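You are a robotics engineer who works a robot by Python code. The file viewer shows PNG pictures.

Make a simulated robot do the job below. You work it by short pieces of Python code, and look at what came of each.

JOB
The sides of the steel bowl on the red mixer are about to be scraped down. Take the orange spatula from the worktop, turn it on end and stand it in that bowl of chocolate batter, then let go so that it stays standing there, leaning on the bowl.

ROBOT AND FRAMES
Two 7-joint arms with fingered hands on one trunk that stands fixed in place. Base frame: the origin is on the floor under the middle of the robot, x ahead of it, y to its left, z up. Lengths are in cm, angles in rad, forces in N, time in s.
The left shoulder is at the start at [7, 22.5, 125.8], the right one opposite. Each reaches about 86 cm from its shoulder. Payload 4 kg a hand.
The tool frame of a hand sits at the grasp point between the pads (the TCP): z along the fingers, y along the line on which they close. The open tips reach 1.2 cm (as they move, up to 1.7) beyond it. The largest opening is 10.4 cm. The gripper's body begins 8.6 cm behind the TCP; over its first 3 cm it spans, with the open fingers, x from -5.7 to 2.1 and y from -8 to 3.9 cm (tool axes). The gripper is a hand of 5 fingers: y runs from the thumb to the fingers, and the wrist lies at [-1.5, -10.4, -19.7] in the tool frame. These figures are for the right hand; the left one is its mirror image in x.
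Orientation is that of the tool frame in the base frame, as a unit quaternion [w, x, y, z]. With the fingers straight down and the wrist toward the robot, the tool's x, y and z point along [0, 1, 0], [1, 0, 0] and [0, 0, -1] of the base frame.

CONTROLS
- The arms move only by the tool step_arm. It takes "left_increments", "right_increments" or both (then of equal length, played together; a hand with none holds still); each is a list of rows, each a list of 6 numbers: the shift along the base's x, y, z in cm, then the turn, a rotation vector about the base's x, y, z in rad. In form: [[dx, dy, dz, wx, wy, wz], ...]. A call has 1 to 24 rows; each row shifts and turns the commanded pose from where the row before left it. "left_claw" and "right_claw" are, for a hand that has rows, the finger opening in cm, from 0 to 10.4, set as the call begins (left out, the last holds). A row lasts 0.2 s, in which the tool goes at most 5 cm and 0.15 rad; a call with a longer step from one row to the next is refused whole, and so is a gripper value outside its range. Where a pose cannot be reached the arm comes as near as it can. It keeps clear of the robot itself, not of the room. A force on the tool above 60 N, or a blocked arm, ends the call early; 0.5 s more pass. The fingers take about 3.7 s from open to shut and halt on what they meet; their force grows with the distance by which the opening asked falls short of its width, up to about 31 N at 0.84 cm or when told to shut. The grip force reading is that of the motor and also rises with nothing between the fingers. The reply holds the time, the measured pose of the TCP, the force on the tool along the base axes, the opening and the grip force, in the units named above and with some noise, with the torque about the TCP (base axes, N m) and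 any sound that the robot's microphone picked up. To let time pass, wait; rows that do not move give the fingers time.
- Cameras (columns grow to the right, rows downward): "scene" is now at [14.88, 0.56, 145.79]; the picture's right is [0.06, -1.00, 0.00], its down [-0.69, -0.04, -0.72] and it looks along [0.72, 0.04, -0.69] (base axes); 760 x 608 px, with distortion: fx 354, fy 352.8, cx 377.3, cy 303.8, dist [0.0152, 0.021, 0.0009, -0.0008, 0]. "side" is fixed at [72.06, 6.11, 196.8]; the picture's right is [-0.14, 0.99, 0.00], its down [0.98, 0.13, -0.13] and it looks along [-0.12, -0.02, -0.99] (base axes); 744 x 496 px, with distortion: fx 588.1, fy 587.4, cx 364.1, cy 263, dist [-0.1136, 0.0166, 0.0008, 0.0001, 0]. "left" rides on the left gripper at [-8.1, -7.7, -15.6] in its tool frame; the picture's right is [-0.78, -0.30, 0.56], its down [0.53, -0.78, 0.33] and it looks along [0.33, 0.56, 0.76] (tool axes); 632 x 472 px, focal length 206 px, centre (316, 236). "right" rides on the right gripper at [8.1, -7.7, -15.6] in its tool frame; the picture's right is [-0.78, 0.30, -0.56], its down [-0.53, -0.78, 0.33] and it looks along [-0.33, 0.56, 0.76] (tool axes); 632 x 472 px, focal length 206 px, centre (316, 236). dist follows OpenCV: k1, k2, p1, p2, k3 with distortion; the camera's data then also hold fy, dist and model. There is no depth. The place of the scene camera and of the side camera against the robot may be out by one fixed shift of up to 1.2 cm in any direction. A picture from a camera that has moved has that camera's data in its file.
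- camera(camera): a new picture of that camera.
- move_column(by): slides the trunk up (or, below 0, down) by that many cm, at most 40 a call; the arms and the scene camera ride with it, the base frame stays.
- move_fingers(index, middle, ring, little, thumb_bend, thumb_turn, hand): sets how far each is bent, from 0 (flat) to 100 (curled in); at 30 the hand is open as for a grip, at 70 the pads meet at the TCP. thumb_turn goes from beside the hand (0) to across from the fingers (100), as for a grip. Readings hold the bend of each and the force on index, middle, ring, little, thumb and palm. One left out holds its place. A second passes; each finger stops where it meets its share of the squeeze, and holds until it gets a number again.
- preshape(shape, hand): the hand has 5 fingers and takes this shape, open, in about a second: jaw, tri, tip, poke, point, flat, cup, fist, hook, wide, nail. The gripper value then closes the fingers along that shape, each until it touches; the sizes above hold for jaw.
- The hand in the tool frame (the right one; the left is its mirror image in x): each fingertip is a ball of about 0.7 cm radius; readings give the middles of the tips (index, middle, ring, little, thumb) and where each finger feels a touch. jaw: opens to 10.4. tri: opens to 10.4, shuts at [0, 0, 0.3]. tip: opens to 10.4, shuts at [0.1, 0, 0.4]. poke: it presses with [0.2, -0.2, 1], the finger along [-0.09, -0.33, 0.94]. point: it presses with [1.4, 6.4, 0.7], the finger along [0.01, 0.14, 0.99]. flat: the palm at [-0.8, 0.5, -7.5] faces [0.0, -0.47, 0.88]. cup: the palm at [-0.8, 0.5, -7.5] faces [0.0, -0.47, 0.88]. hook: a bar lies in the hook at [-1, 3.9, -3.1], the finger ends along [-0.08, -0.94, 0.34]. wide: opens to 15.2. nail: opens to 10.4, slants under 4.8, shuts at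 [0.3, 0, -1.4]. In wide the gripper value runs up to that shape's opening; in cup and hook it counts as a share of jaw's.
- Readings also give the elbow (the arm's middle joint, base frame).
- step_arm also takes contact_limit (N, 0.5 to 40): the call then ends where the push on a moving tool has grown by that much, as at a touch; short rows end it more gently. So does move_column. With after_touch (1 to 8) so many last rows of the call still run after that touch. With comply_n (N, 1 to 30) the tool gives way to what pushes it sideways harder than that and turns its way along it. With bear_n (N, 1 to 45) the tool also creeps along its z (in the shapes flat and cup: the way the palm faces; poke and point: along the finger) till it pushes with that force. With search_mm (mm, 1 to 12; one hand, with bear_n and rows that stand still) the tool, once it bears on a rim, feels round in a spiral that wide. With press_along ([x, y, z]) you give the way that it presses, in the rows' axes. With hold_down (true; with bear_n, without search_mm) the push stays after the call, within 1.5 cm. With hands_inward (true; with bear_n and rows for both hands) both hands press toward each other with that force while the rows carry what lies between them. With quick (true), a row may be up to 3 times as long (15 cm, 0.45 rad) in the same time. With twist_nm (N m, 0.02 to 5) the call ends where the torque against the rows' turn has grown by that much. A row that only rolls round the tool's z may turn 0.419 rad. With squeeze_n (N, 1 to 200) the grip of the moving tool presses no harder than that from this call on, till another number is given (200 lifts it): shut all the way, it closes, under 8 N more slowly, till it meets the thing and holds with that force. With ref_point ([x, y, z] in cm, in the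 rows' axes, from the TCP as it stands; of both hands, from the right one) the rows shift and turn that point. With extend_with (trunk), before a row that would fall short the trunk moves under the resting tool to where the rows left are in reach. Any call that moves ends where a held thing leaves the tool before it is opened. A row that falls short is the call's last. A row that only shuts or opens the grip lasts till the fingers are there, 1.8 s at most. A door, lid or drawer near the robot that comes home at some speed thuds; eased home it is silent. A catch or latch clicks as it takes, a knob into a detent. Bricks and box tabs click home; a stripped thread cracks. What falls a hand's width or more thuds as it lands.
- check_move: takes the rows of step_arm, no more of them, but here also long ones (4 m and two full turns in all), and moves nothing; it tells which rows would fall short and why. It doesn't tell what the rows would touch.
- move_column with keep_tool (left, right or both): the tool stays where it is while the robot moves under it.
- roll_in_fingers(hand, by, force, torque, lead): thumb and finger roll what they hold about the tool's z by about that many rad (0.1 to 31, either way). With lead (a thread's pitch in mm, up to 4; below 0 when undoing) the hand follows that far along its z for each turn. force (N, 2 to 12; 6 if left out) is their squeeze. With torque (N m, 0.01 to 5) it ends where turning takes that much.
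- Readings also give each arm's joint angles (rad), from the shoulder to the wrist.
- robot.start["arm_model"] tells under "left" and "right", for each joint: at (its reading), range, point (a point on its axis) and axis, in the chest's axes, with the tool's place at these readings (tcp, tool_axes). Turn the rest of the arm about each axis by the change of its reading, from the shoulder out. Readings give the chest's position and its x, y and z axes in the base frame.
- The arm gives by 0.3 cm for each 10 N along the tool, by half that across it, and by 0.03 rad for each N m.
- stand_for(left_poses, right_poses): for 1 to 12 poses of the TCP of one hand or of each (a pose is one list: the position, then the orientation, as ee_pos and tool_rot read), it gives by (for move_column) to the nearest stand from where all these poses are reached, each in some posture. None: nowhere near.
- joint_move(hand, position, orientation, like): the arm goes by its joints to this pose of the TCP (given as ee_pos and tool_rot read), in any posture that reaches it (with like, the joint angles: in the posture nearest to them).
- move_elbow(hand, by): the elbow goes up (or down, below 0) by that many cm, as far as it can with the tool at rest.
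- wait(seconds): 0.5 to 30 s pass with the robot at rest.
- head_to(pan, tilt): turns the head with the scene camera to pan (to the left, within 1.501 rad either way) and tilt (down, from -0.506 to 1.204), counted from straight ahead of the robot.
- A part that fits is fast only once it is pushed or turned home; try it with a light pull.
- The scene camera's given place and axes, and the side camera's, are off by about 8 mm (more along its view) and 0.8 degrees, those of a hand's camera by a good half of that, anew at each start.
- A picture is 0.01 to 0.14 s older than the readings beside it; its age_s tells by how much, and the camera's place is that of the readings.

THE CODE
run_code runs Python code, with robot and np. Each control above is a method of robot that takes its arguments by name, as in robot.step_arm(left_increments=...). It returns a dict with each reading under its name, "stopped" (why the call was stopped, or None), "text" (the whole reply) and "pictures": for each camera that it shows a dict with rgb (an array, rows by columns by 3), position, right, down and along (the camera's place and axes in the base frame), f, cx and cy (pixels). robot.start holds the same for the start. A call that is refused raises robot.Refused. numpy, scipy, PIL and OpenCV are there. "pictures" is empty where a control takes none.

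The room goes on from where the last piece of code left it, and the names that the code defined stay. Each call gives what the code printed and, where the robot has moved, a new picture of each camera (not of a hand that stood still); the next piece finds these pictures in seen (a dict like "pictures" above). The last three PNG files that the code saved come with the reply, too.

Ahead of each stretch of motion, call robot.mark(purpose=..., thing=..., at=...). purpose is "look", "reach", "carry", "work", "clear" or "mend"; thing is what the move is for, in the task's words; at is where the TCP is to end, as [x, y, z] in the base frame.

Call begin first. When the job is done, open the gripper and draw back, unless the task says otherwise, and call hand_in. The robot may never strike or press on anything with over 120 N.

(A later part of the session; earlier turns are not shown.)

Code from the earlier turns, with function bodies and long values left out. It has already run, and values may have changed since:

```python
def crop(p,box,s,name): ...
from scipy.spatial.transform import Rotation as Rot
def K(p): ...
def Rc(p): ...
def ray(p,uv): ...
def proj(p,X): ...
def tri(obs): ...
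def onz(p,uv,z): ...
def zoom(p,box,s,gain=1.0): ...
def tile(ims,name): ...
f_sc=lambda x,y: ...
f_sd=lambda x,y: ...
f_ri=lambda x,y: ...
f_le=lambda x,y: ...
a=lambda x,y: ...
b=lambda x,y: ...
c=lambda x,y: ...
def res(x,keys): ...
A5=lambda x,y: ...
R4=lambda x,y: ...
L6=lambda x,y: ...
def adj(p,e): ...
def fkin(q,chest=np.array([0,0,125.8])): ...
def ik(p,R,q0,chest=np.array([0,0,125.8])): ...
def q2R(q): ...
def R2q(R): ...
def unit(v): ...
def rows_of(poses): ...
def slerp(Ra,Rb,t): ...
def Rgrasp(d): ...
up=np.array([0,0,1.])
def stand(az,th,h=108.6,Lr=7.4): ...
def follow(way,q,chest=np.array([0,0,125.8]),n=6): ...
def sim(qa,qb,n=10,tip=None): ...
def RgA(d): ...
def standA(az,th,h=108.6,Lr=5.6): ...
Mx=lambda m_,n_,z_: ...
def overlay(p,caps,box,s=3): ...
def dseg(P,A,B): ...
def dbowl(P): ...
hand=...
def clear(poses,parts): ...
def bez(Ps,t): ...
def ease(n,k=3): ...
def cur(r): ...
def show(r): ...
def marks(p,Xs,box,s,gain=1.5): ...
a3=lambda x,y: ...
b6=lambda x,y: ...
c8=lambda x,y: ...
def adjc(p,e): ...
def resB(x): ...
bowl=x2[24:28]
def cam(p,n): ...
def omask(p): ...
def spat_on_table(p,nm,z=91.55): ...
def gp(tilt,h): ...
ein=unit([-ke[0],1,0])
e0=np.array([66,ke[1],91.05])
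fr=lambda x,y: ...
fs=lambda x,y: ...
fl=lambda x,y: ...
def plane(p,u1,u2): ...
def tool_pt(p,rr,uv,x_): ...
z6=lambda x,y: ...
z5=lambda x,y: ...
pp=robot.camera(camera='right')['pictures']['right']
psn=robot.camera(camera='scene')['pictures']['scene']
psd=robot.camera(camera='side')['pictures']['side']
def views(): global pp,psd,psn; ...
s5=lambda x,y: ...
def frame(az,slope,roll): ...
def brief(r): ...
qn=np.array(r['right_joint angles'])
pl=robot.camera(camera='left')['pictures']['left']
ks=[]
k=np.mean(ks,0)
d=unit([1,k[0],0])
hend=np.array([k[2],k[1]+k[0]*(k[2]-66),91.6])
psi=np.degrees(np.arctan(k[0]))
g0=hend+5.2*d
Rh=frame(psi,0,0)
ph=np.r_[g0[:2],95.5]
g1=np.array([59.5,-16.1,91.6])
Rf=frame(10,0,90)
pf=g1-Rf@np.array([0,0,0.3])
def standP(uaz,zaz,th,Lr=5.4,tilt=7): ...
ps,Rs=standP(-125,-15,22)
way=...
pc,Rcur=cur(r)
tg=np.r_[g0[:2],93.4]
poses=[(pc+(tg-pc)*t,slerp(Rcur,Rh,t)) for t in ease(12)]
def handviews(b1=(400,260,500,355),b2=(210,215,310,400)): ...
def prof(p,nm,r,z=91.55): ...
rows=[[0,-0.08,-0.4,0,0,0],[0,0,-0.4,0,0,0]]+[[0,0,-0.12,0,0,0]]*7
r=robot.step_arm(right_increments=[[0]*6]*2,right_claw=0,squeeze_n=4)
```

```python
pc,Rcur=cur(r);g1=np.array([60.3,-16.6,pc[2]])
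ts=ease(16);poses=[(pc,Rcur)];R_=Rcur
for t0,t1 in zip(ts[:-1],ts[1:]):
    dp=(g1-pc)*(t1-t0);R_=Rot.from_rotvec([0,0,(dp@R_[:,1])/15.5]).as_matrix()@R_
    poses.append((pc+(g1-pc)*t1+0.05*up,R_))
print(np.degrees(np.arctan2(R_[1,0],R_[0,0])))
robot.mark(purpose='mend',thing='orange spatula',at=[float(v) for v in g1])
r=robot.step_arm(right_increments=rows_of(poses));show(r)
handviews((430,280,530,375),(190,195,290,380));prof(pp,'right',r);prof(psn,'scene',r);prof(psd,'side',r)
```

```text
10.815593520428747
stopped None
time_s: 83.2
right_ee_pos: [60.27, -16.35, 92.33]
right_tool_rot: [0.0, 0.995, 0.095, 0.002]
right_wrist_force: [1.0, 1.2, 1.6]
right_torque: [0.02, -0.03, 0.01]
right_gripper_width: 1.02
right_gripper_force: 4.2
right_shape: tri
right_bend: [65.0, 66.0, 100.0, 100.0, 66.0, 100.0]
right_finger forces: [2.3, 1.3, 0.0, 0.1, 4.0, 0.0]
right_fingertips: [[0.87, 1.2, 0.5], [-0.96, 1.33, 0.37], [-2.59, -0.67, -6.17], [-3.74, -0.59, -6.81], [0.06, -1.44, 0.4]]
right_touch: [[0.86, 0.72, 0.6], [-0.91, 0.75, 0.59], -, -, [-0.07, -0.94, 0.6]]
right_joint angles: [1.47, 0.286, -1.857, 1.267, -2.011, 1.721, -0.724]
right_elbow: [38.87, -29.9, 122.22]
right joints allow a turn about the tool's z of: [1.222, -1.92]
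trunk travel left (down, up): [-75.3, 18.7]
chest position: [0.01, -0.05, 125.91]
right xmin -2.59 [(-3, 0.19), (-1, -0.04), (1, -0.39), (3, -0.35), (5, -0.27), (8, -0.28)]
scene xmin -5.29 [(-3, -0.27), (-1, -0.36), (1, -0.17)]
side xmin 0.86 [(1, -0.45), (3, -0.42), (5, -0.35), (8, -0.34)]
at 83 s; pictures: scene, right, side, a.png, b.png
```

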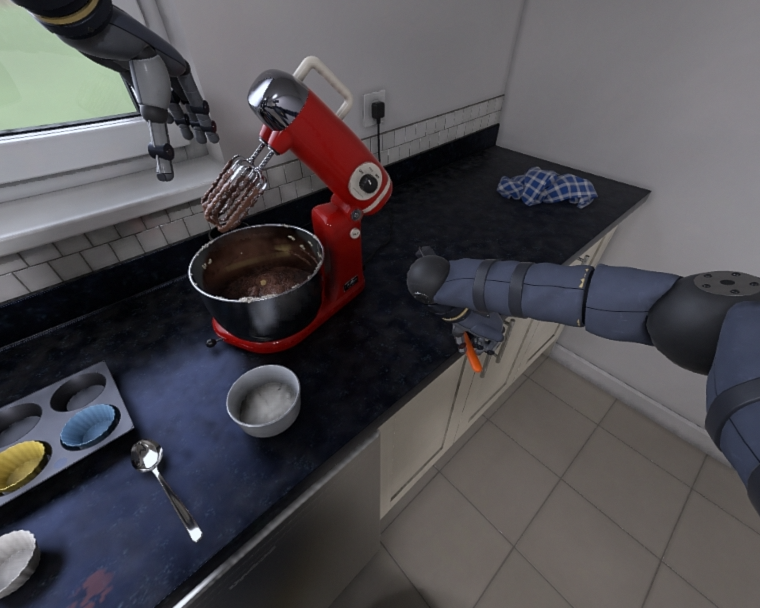

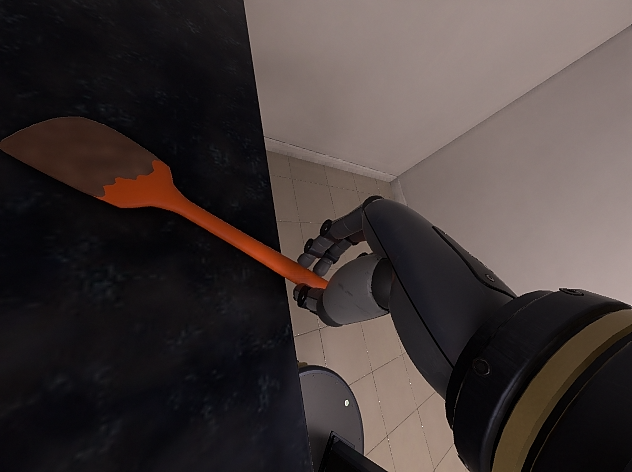

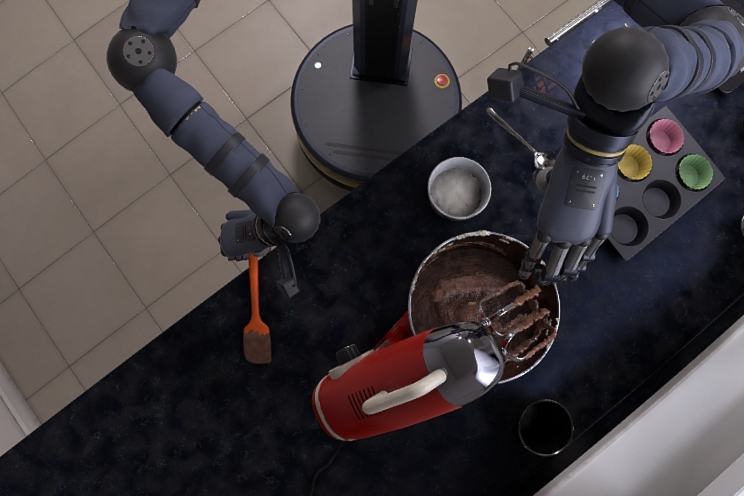

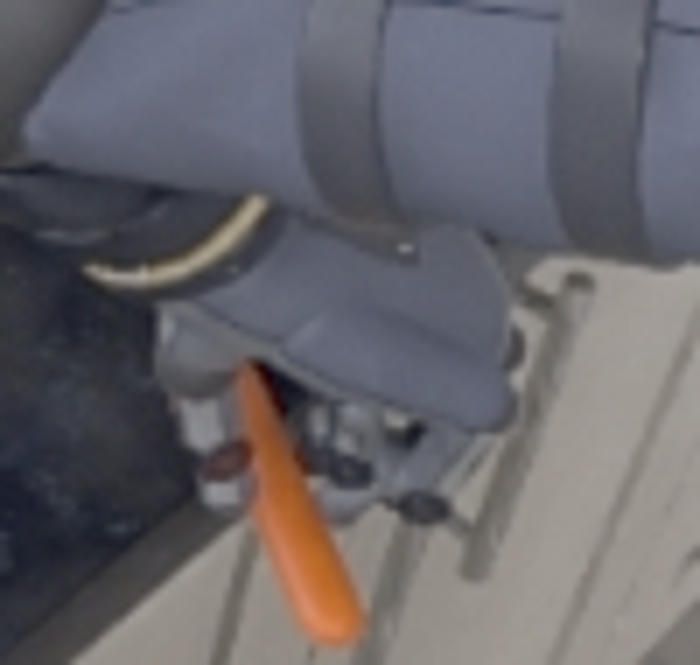

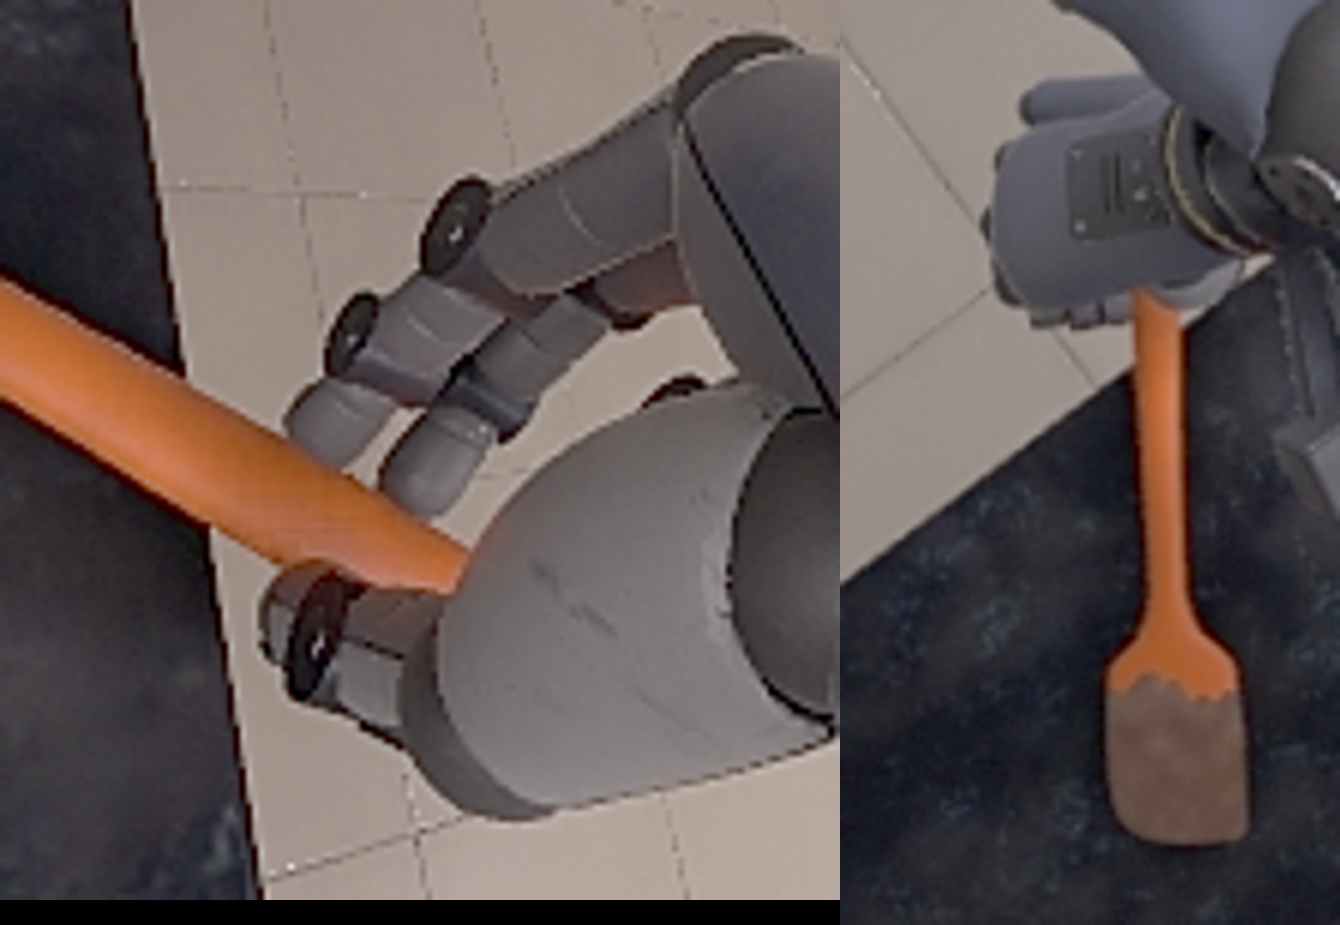

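```python
pc,Rcur=cur(r)
Hc=pc+Rcur@np.array([0,-0.15,0]);Hc[2]=91.6
Rf=frame(10,0,90)
poses=[]
for t in ease(15):
    R_=slerp(Rcur,Rf,t);h_=(1-t)*((Hc-pc)@Rcur)+t*np.array([0.5,0.08,0.38]);poses.append((Hc-R_@h_,R_))
print('index outside',[float(round(-(p_+R_@np.array([0.95,2.75,0.42])-e0)@ein,2)) for p_,R_ in poses[::3]])
ck=robot.check_move(right_increments=rows_of(poses))['text'];print(ck)
if ck.startswith('every'):
    robot.mark(purpose='reach',thing='orange spatula',at=[float(v) for v in poses[-1][0]])
    r=robot.step_arm(right_increments=[[0]*6]+rows_of(poses),right_claw=4.0);show(r)
    handviews((430,290,530,385),(190,195,290,380))
    pc,Rcur=cur(r);print('expected',(Hc-pc)@Rcur)
    pl=robot.camera(camera='left')['pictures']['left']
    for nm,p in(('right',pp),('scene',psn),('side',psd),('left',pl)):
        cc=cam(p,nm);vv,uu=np.nonzero(omask(p))
        Q=np.array([onz(cc,(u+.5,v+.5),91.58) for u,v in zip(uu,vv)]);T=(Q-pc)@Rcur
        T=T[(abs(T[:,2])<4)&(T[:,0]>-8)&(T[:,0]<22)]
        print(nm,'xmin %.2f'%T[:,0].min(),[(x_,float(round(T[abs(T[:,0]-x_)<1,2].mean(),2))) for x_ in(-3,-1,1,3,5,8) if (abs(T[:,0]-x_)<1).sum()>3])
    tips=[pc+Rcur@np.array(t) for t in r['right_fingertips']]
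    marks(cam(psd,'side'),[tips[0],tips[1],tips[4]],(220,215,280,285),12,1.6).save('c.png')
```

```text
index outside [2.66, 2.69, 2.55, 2.22, 1.76, 1.43]
every row is in reach
right fingertips at the last pose, as now bent (base frame): [[60.5, -16.3, 90.4], [58.8, -16.6, 90.3], [58.3, -23.4, 92.2], [57.3, -24.2, 92.2], [59.8, -16.4, 93.1]]
stopped None
time_s: 87.7
right_ee_pos: [59.75, -16.82, 91.58]
right_tool_rot: [0.706, -0.703, -0.063, 0.061]
right_wrist_force: [0.0, -0.4, 0.7]
right_torque: [-0.03, 0.0, 0.03]
right_gripper_width: 4.03
right_gripper_force: 0.0
right_shape: tri
right_bend: [54.0, 55.0, 95.0, 96.0, 54.0, 100.0]
right_finger forces: [0.0, 0.1, 0.0, 0.1, 0.0, 0.0]
right_fingertips: [[0.85, 2.64, 0.44], [-0.95, 2.76, 0.43], [-2.5, -0.67, -5.65], [-3.57, -0.78, -6.27], [0.05, -2.98, 0.29]]
right_joint angles: [1.026, 0.562, -1.189, 0.726, -0.991, 1.433, -1.834]
right_elbow: [32.21, -38.66, 111.51]
right joints allow a turn about the tool's z of: [0.175, -1.222]
trunk travel left (down, up): [-75.3, 18.7]
chest position: [0.01, -0.07, 125.91]
expected [ 0.59 -0.02  0.52]
right xmin -3.16 [(-3, 1.49), (-1, 1.44), (1, 1.52), (3, 1.73), (5, 1.49), (8, 1.56)]
scene xmin -4.71 [(-3, 0.5), (-1, 0.54), (1, 0.6), (3, 0.71), (5, 0.7), (8, 0.81)]
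side xmin -4.67 [(-3, 0.55), (-1, 0.78), (1, 0.74), (3, 0.77), (5, 0.74), (8, 0.81)]
left xmin -2.92 [(-3, 0.83), (-1, 0.36), (1, 0.42), (3, 0.48), (5, 0.51), (8, 0.61)]
at 88 s; pictures: scene, right, side, a.png, b.png, c.png
```

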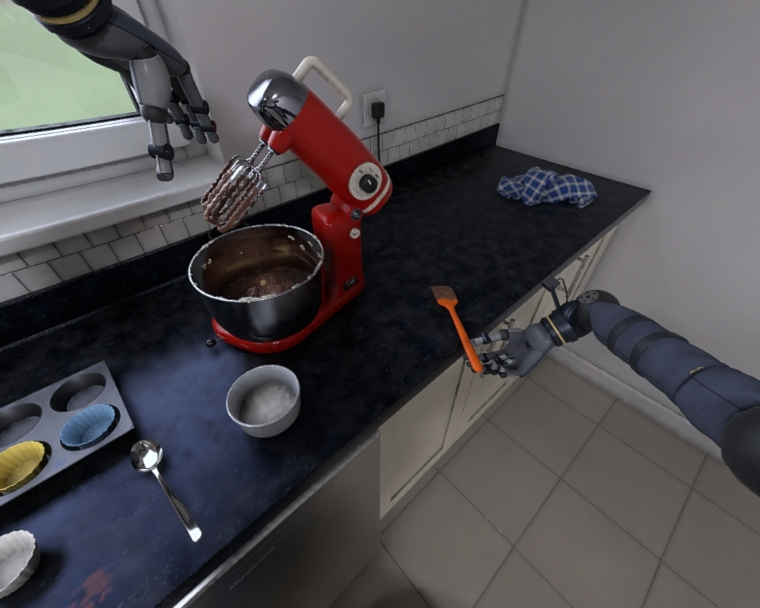

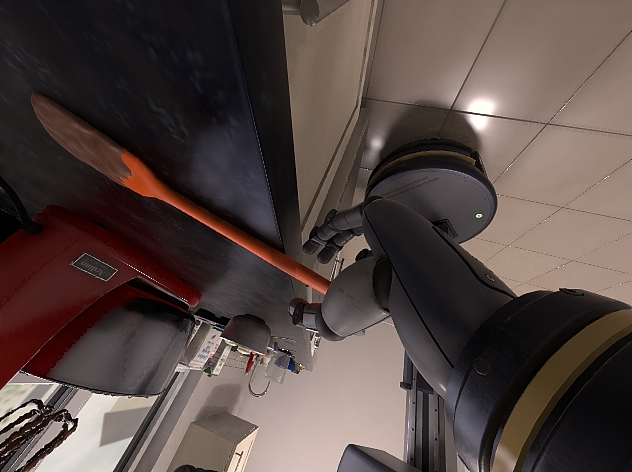

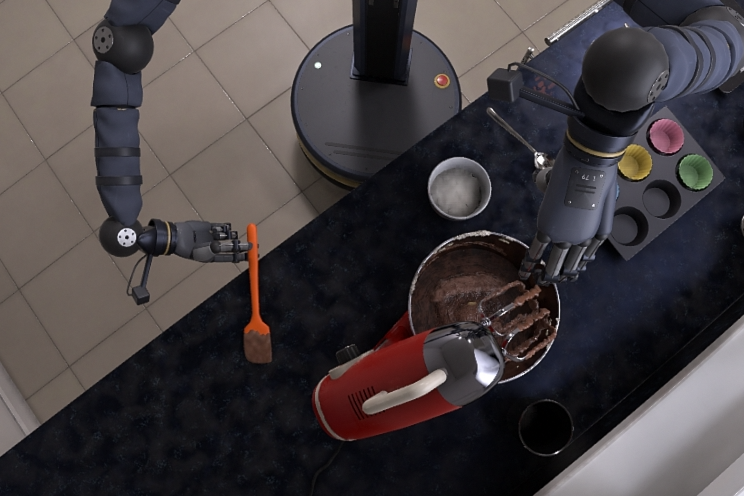

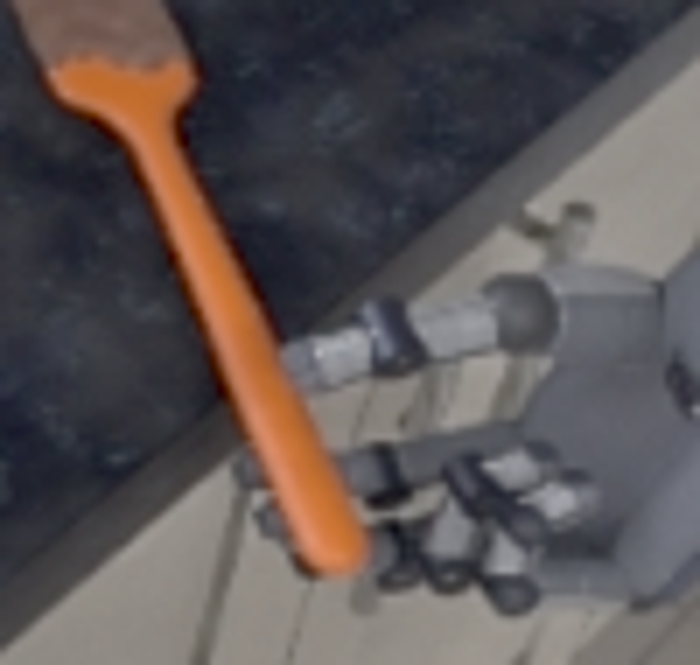

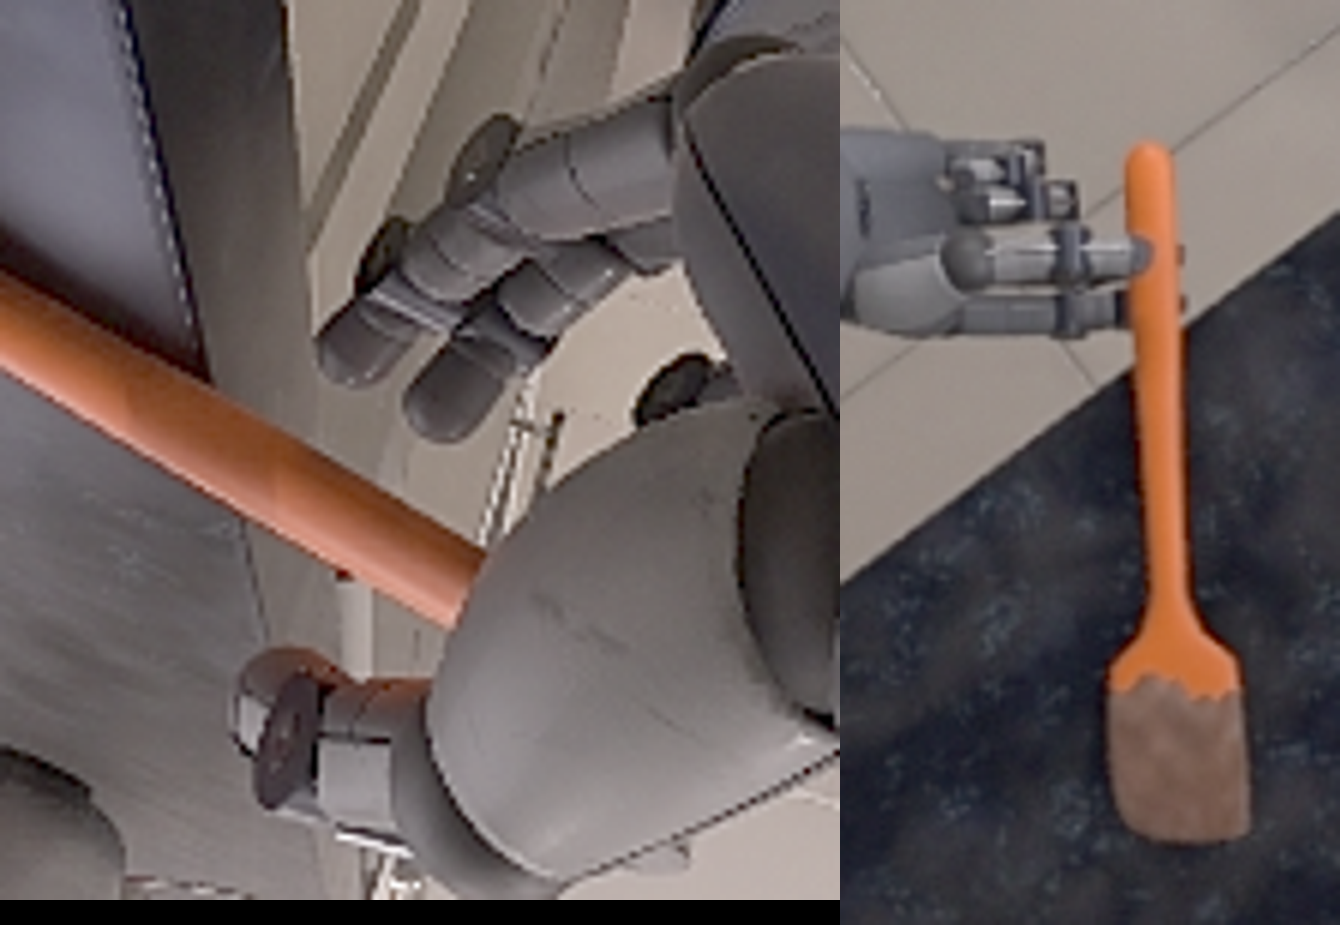

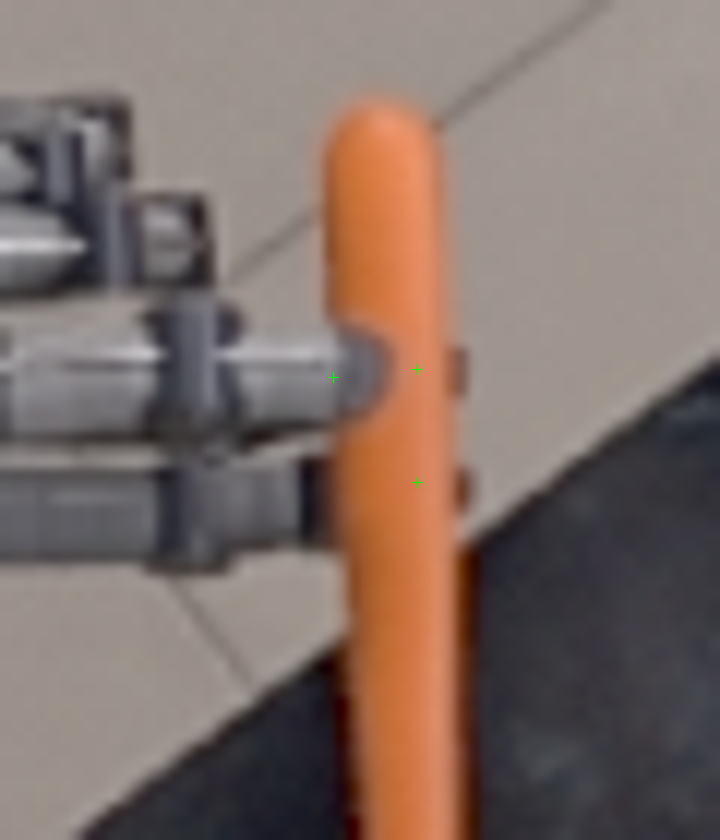

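```python
sh=Rcur[:,2]*0.19+0.04*up
r=robot.step_arm(right_increments=[[float(v) for v in sh]+[0,0,0]]+[[0]*6]*9,right_claw=0,squeeze_n=10);show(r)
handviews((430,290,530,385),(190,195,290,380))
pc,Rcur=cur(r);tips=[pc+Rcur@np.array(t) for t in r['right_fingertips']]
marks(cam(psd,'side'),[tips[0],tips[1],tips[4]],(220,215,280,285),12,1.6).save('c.png')
```

```text
stopped None
time_s: 90.1
right_ee_pos: [59.73, -16.54, 91.61]
right_tool_rot: [0.705, -0.704, -0.062, 0.061]
right_wrist_force: [0.4, -0.7, 0.7]
right_mean force: [0.09, 0.16, -0.06]
right_torque: [0.02, 0.01, -0.01]
right_gripper_width: 0.8
right_gripper_force: 10.0
right_shape: tri
right_bend: [69.0, 70.0, 98.0, 99.0, 65.0, 100.0]
right_finger forces: [5.0, 4.7, 0.0, 0.1, 9.4, 0.0]
right_fingertips: [[0.83, 0.77, 0.43], [-0.96, 0.75, 0.23], [-2.51, -0.76, -6.1], [-3.62, -0.83, -6.58], [-0.01, -1.44, 0.33]]
right_touch: [[0.83, 0.39, 0.36], [-0.89, 0.16, 0.29], -, -, [0.0, -0.84, 0.42]]
right_joint angles: [1.026, 0.562, -1.189, 0.731, -0.993, 1.429, -1.829]
right_elbow: [32.21, -38.66, 111.51]
right joints allow a turn about the tool's z of: [0.175, -1.222]
trunk travel left (down, up): [-75.3, 18.7]
chest position: [0.01, -0.08, 125.91]
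at 90 s; pictures: scene, right, side, a.png, b.png, c.png
```

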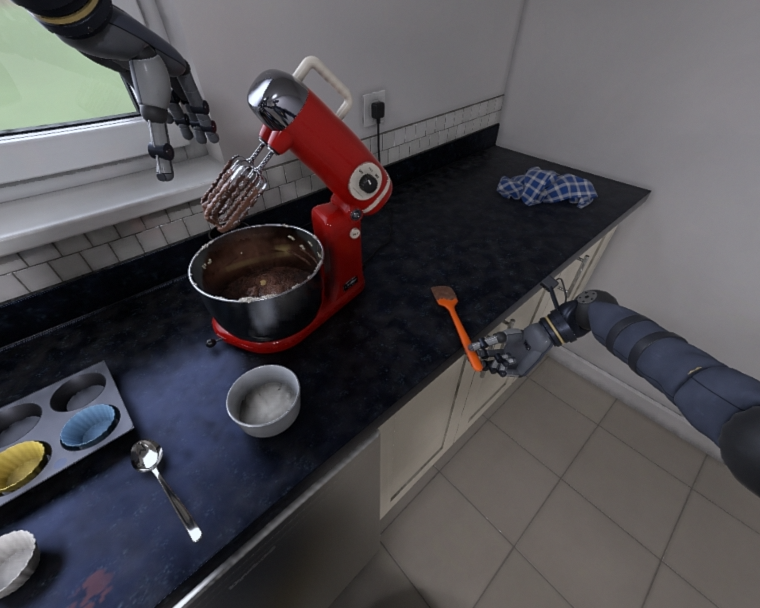

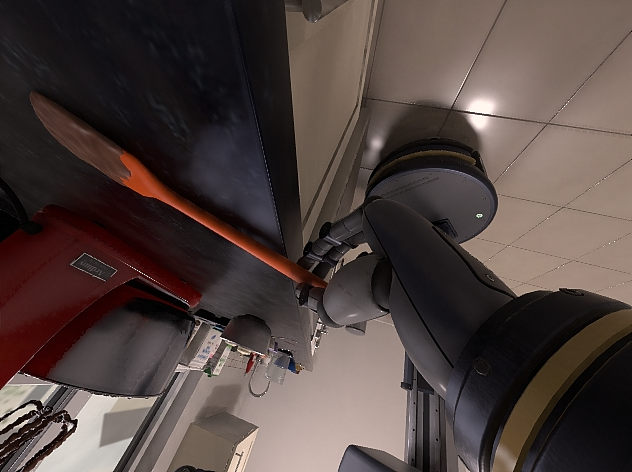

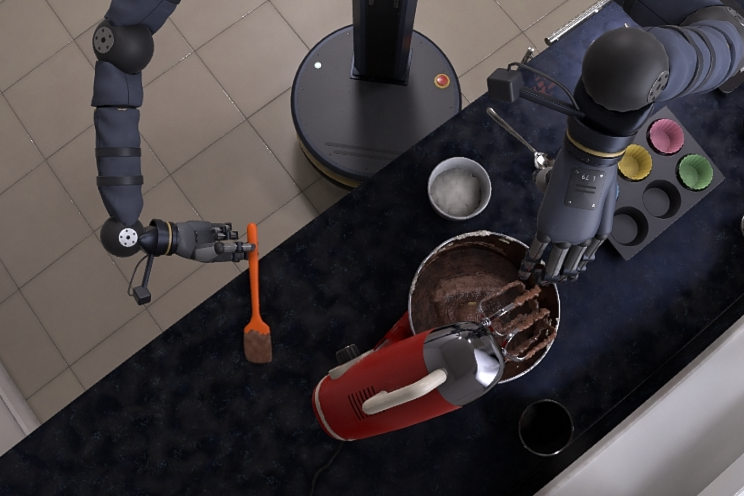

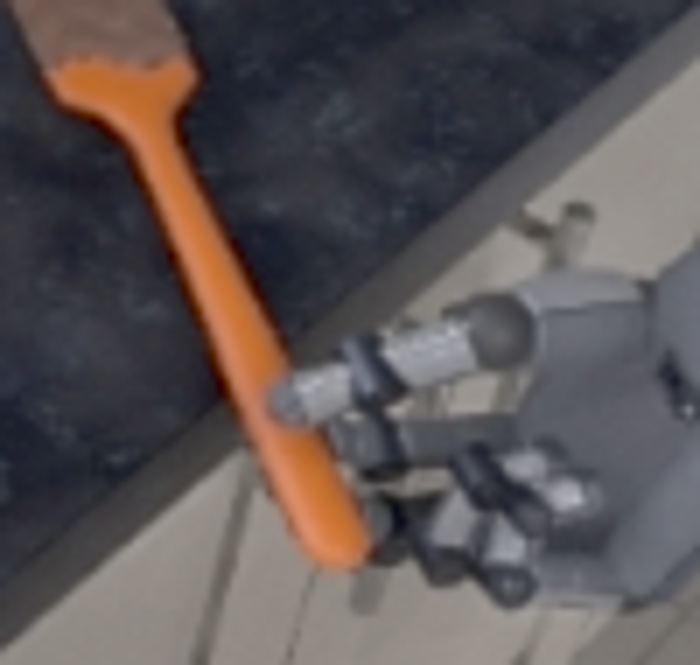

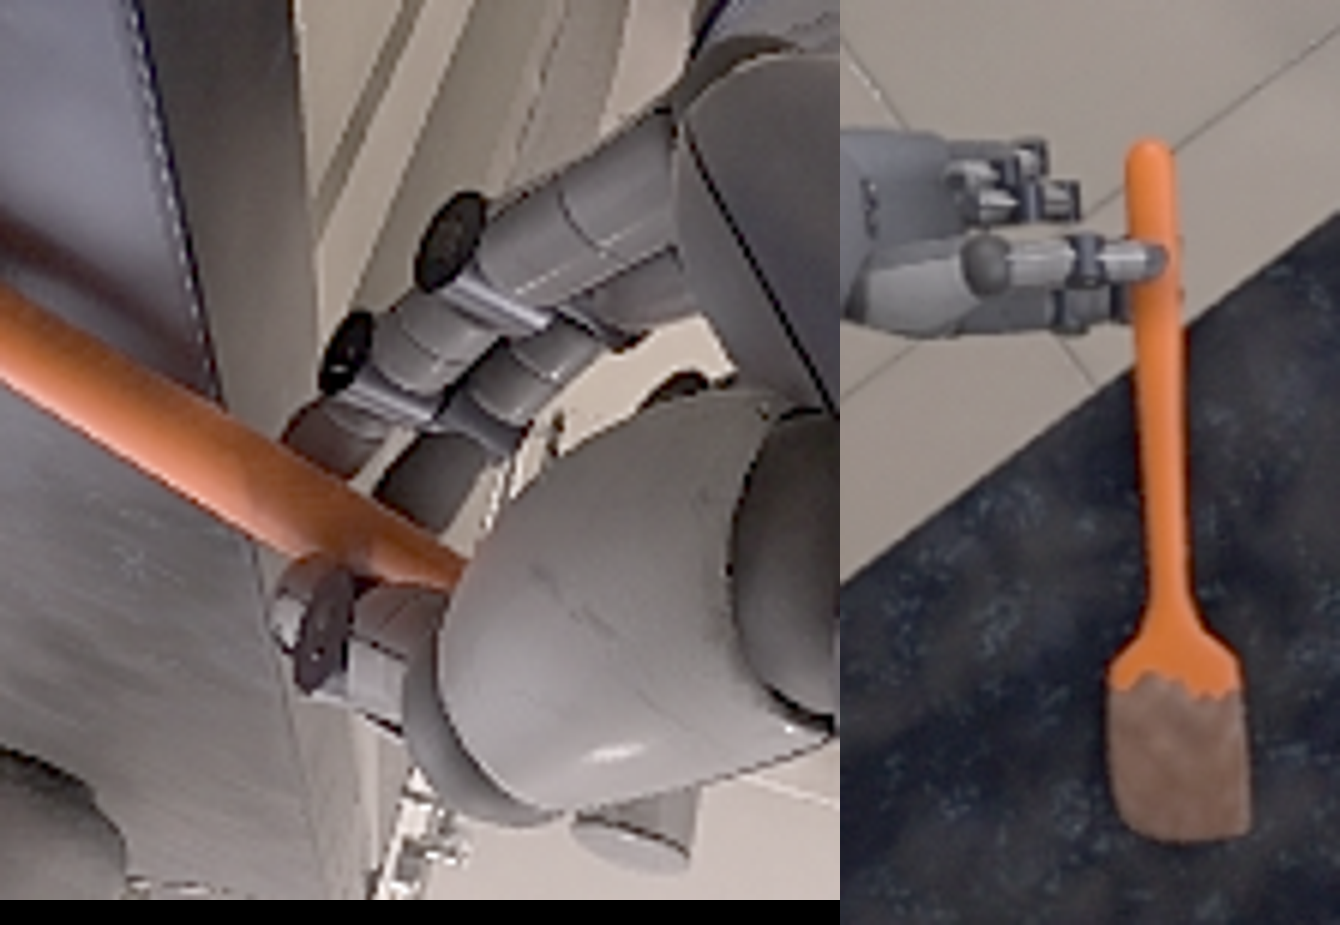

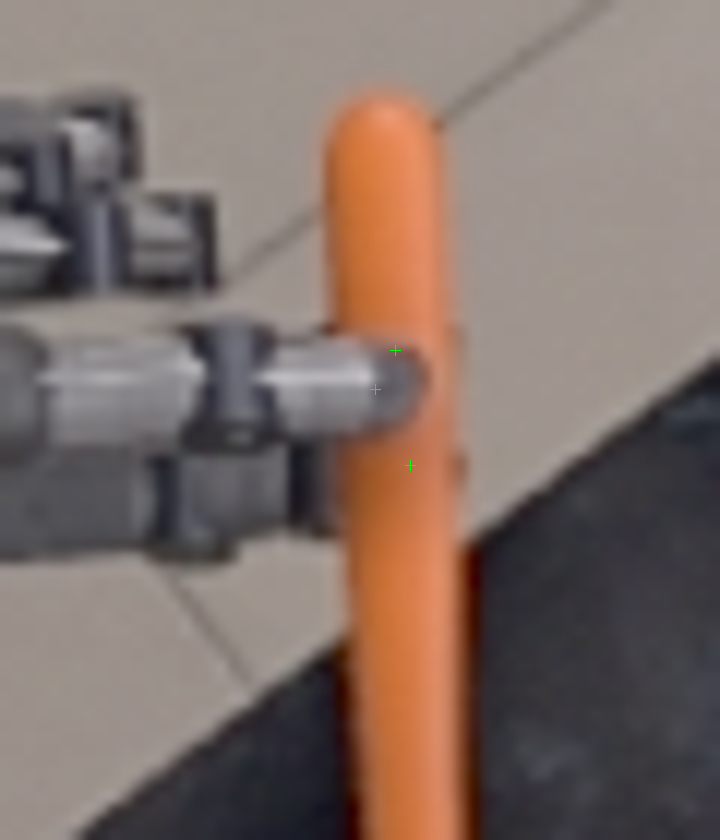

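```python
P8r=pp;r8=r;pc,Rcur=cur(r)
ps,Rs=standP(-125,-15,22)
Rt=frame(7,9,90)
poses=[(bez([pc,pc+5*up,pc+[0,0.5,7],pc+[-0.3,3.5,8]],t),slerp(Rcur,Rt,t)) for t in ease(9)]
robot.mark(purpose='carry',thing='orange spatula',at=[float(v) for v in ps])
r=robot.step_arm(right_increments=rows_of(poses));show(r)
views();pl=robot.camera(camera='left')['pictures']['left']
tile([zoom(P8r,(0,50,360,340),2,1.5),zoom(pp,(0,50,360,340),2,1.5)],'a.png')
tile([zoom(psd,(215,210,295,380),6,1.5),zoom(pl,(485,120,615,230),6,1.5)],'b.png')
```

```text
stopped None
time_s: 92.4
right_ee_pos: [59.51, -13.03, 99.56]
right_tool_rot: [-0.702, 0.705, -0.009, -0.1]
right_wrist_force: [-0.3, -1.1, -0.5]
right_torque: [0.0, 0.05, -0.01]
right_gripper_width: 0.68
right_gripper_force: 9.9
right_shape: tri
right_bend: [69.0, 70.0, 100.0, 100.0, 65.0, 100.0]
right_finger forces: [6.5, 4.1, 0.1, 0.1, 10.1, 0.1]
right_fingertips: [[0.82, 0.91, 0.47], [-1.04, 0.63, 0.35], [-2.58, -0.5, -6.63], [-3.69, -0.63, -7.08], [0.1, -1.4, 0.37]]
right_touch: [[0.87, 0.37, 0.46], [-0.9, 0.21, 0.25], -, -, [-0.04, -0.99, 0.42]]
right_joint angles: [1.121, 0.628, -1.199, 0.99, -0.977, 1.443, -1.433]
right_elbow: [32.43, -40.44, 114.44]
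right joints allow a turn about the tool's z of: [0.524, -1.571]
trunk travel left (down, up): [-75.3, 18.7]
chest position: [0.0, -0.08, 125.91]
at 92 s; pictures: scene, right, side, a.png, b.png
```

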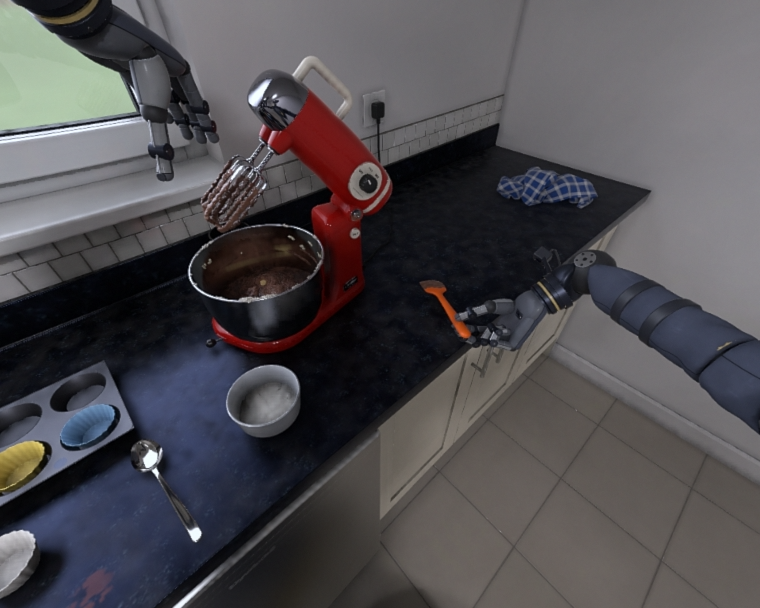

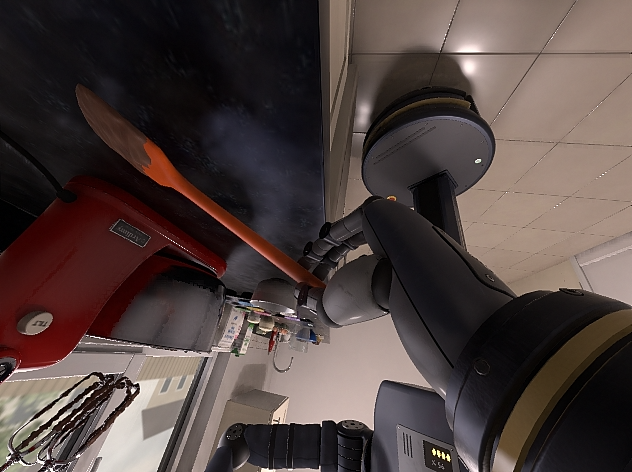

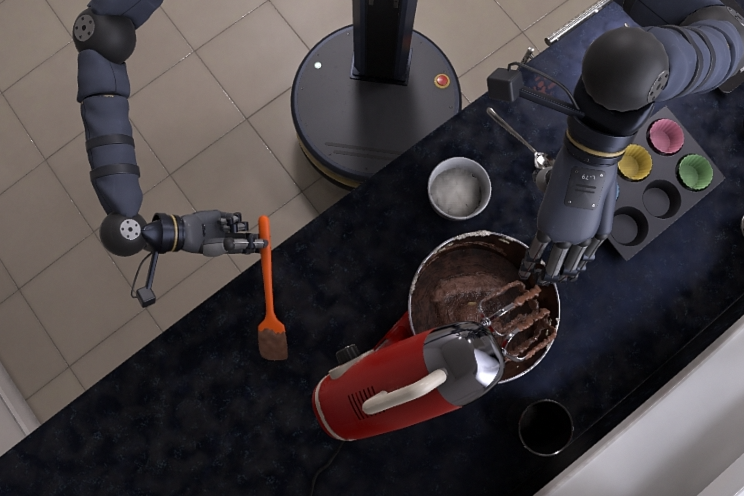

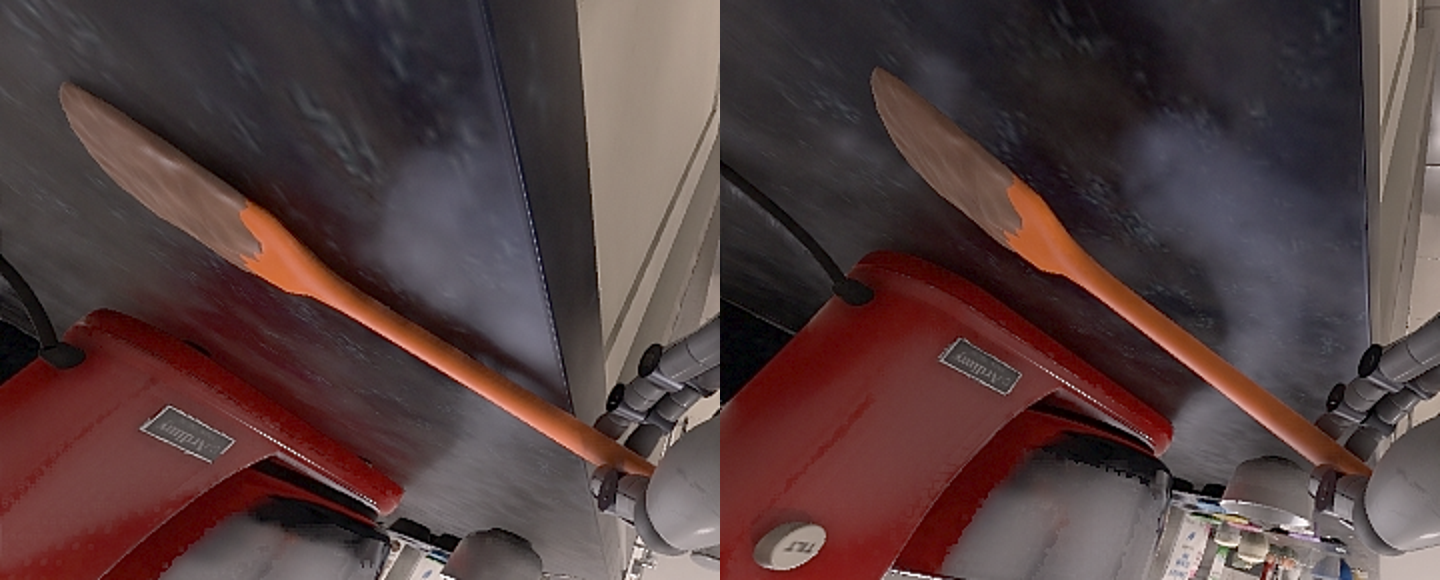

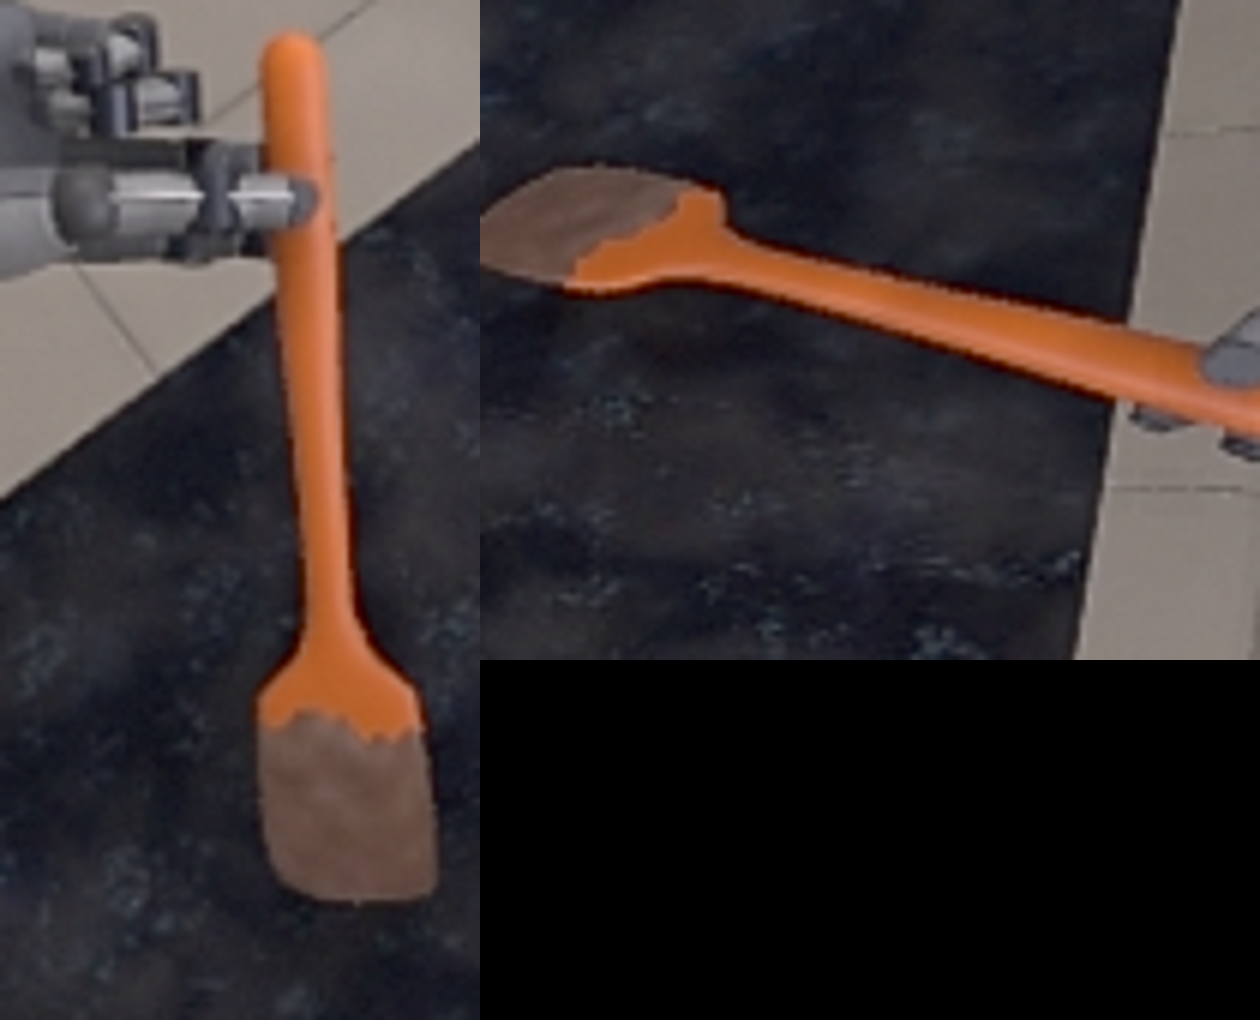

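```python
pc,Rcur=cur(r)
cr,cs,cl=cam(pp,'right'),cam(psd,'side'),cam(pl,'left')
fr=lambda x,y:((x-720)/2,50+y/2);fs=lambda x,y:(215+x/6,210+y/6);fl=lambda x,y:(485+(x-480)/6,120+y/6)
for k,ob in{'shL':[(cr,fr(1003,238)),(cs,fs(420,730)),(cl,fl(567,286))],'shR':[(cr,fr(1017,181)),(cs,fs(260,725)),(cl,fl(695,188))],'neck':[(cr,fr(1080,272)),(cs,fs(330,620)),(cl,fl(745,265))]}.items():
    X,e=tri(ob);print(k,X,e,(X-pc)@Rcur)
spat=[('tipA',[20.3,3.2,2.9],0.6),('tipB',[19.8,3.2,-1.3],0.6),('bl',[15,2.2,0.6],2.4),('nk',[9,1.2,0.5],1),('end',[-4.2,-1,0.3],1)]
pA=np.array([59.5,5.0,131.5]);N=24
posesA=[]
for t in ease(N,3):
    posesA.append((bez([pc,pc+[0,7,11],pA+[0,-7,-7],pA],t),frame(7-104*t,9+76*t,90)))
posesA[0]=(pc,Rcur)
ra=np.array(rows_of(posesA));print(np.linalg.norm(ra[:,:3],axis=1).max(),np.linalg.norm(ra[:,3:],axis=1).max())
print(clear(posesA,hand+spat))
print([ (p_+R_@np.array(spat[0][1])).round(1).tolist() for p_,R_ in posesA[::3]])
u=np.array([np.cos(np.radians(-115)),np.sin(np.radians(-115)),0])
pB=np.r_[bowl[:2],0]+13.0*u;RB=frame(-115,107,90)
follow(posesA[::4]+[(pB+128*up,RB),(pB+113*up,RB)],np.array(r['right_joint angles']))
print(robot.check_move(right_increments=rows_of(posesA[::2]+[(pB+128*up,RB),(pB+112*up,RB)]))['text'])
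```

```text
shL [74.   -7.77 95.09] [0.27 0.3  0.05] [15.55  2.12  3.33]
shR [ 74.23 -12.25  95.45] [0.3  0.03 0.32] [15.15  1.79 -1.14]
neck [ 71.01 -10.67  96.31] [0.26 0.16 0.23] [12.07  1.42  0.85]
1.805799747366481 0.10217888572756356
{'head': (11.5, 'tcp', 24), 'knob': (10.3, 'bl', 24), 'col': (10.0, 'tipA', 24), 'beatN': (13.6, 'bl', 24), 'beatF': (17.2, 'bl', 24), 'Lfing': (11.8, 'kn', 24), 'Lthumb': (9.9, 'kn', 24), 'Lcam': (10.9, 'lit', 24), 'Lpalm': (10.5, 'kn', 24), 'sugar': (18.1, 'tipB', 24), 'bowl': (6.5, 'tipA', 24)}
[[78.5, -7.6, 93.3], [78.3, -9.1, 94.0], [76.4, -10.7, 95.5], [73.3, -11.2, 97.6], [69.7, -10.1, 100.0], [66.2, -7.3, 102.8], [63.6, -3.1, 105.8], [62.4, 2.2, 108.9], [62.6, 6.1, 111.0]]
  [ 59.51 -10.32 104.2 ] [ 1.15  0.73 -1.21  1.27 -0.95  1.25 -0.96] 0.0 elb [ 30.87 -43.08 115.87] wr [ 59.08 -30.14 114.55]
  [ 59.51  -7.06 110.63] [ 1.23  0.81 -1.23  1.56 -0.96  0.98 -0.37] 0.0 elb [ 29.88 -45.13 118.3 ] wr [ 54.84 -26.73 120.19]
  [ 59.5   -4.01 117.03] [ 1.38  0.85 -1.33  1.79 -1.1   0.65  0.29] 0.0 elb [ 29.97 -45.92 121.83] wr [ 50.24 -22.64 125.25]
  [ 59.5   -0.97 123.03] [ 1.56  0.8  -1.45  1.96 -1.83  0.43  1.46] 0.01 elb [ 31.49 -44.68 125.87] wr [ 45.48 -17.18 129.43]
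  [ 59.5    2.29 128.27] [ 1.39  0.55 -1.14  2.04 -2.55  0.87  2.26] 0.0 elb [ 35.7  -38.23 121.3 ] wr [ 41.14  -9.77 132.48]
  [ 59.5   5.  131.5] [ 1.59  0.38 -1.33  1.99 -2.85  1.13  2.8 ] 0.04 elb [ 38.29 -33.04 126.89] wr [ 38.68  -2.8  133.94]
  [ 60.35  11.93 128.  ] [ 1.65  0.05 -1.31  1.68 -2.85  1.39  2.99] 11.04 elb [ 39.87 -22.34 129.1 ] wr [ 39.53   7.67 137.11]
  [ 60.35  11.93 113.  ] [ 1.47  0.1  -1.4   1.67 -2.85  1.27  2.99] 17.04 elb [ 39.89 -23.8  122.99] wr [ 42.46   6.76 127.91]
every row is in reach
right fingertips at the last pose, as now bent (base frame): [[61.1, 12.7, 111.6], [60.8, 12.0, 113.3], [53.8, 13.6, 114.4], [53.1, 13.3, 115.5], [60.0, 10.5, 111.6]]
at 92 s; pictures: scene, side
```

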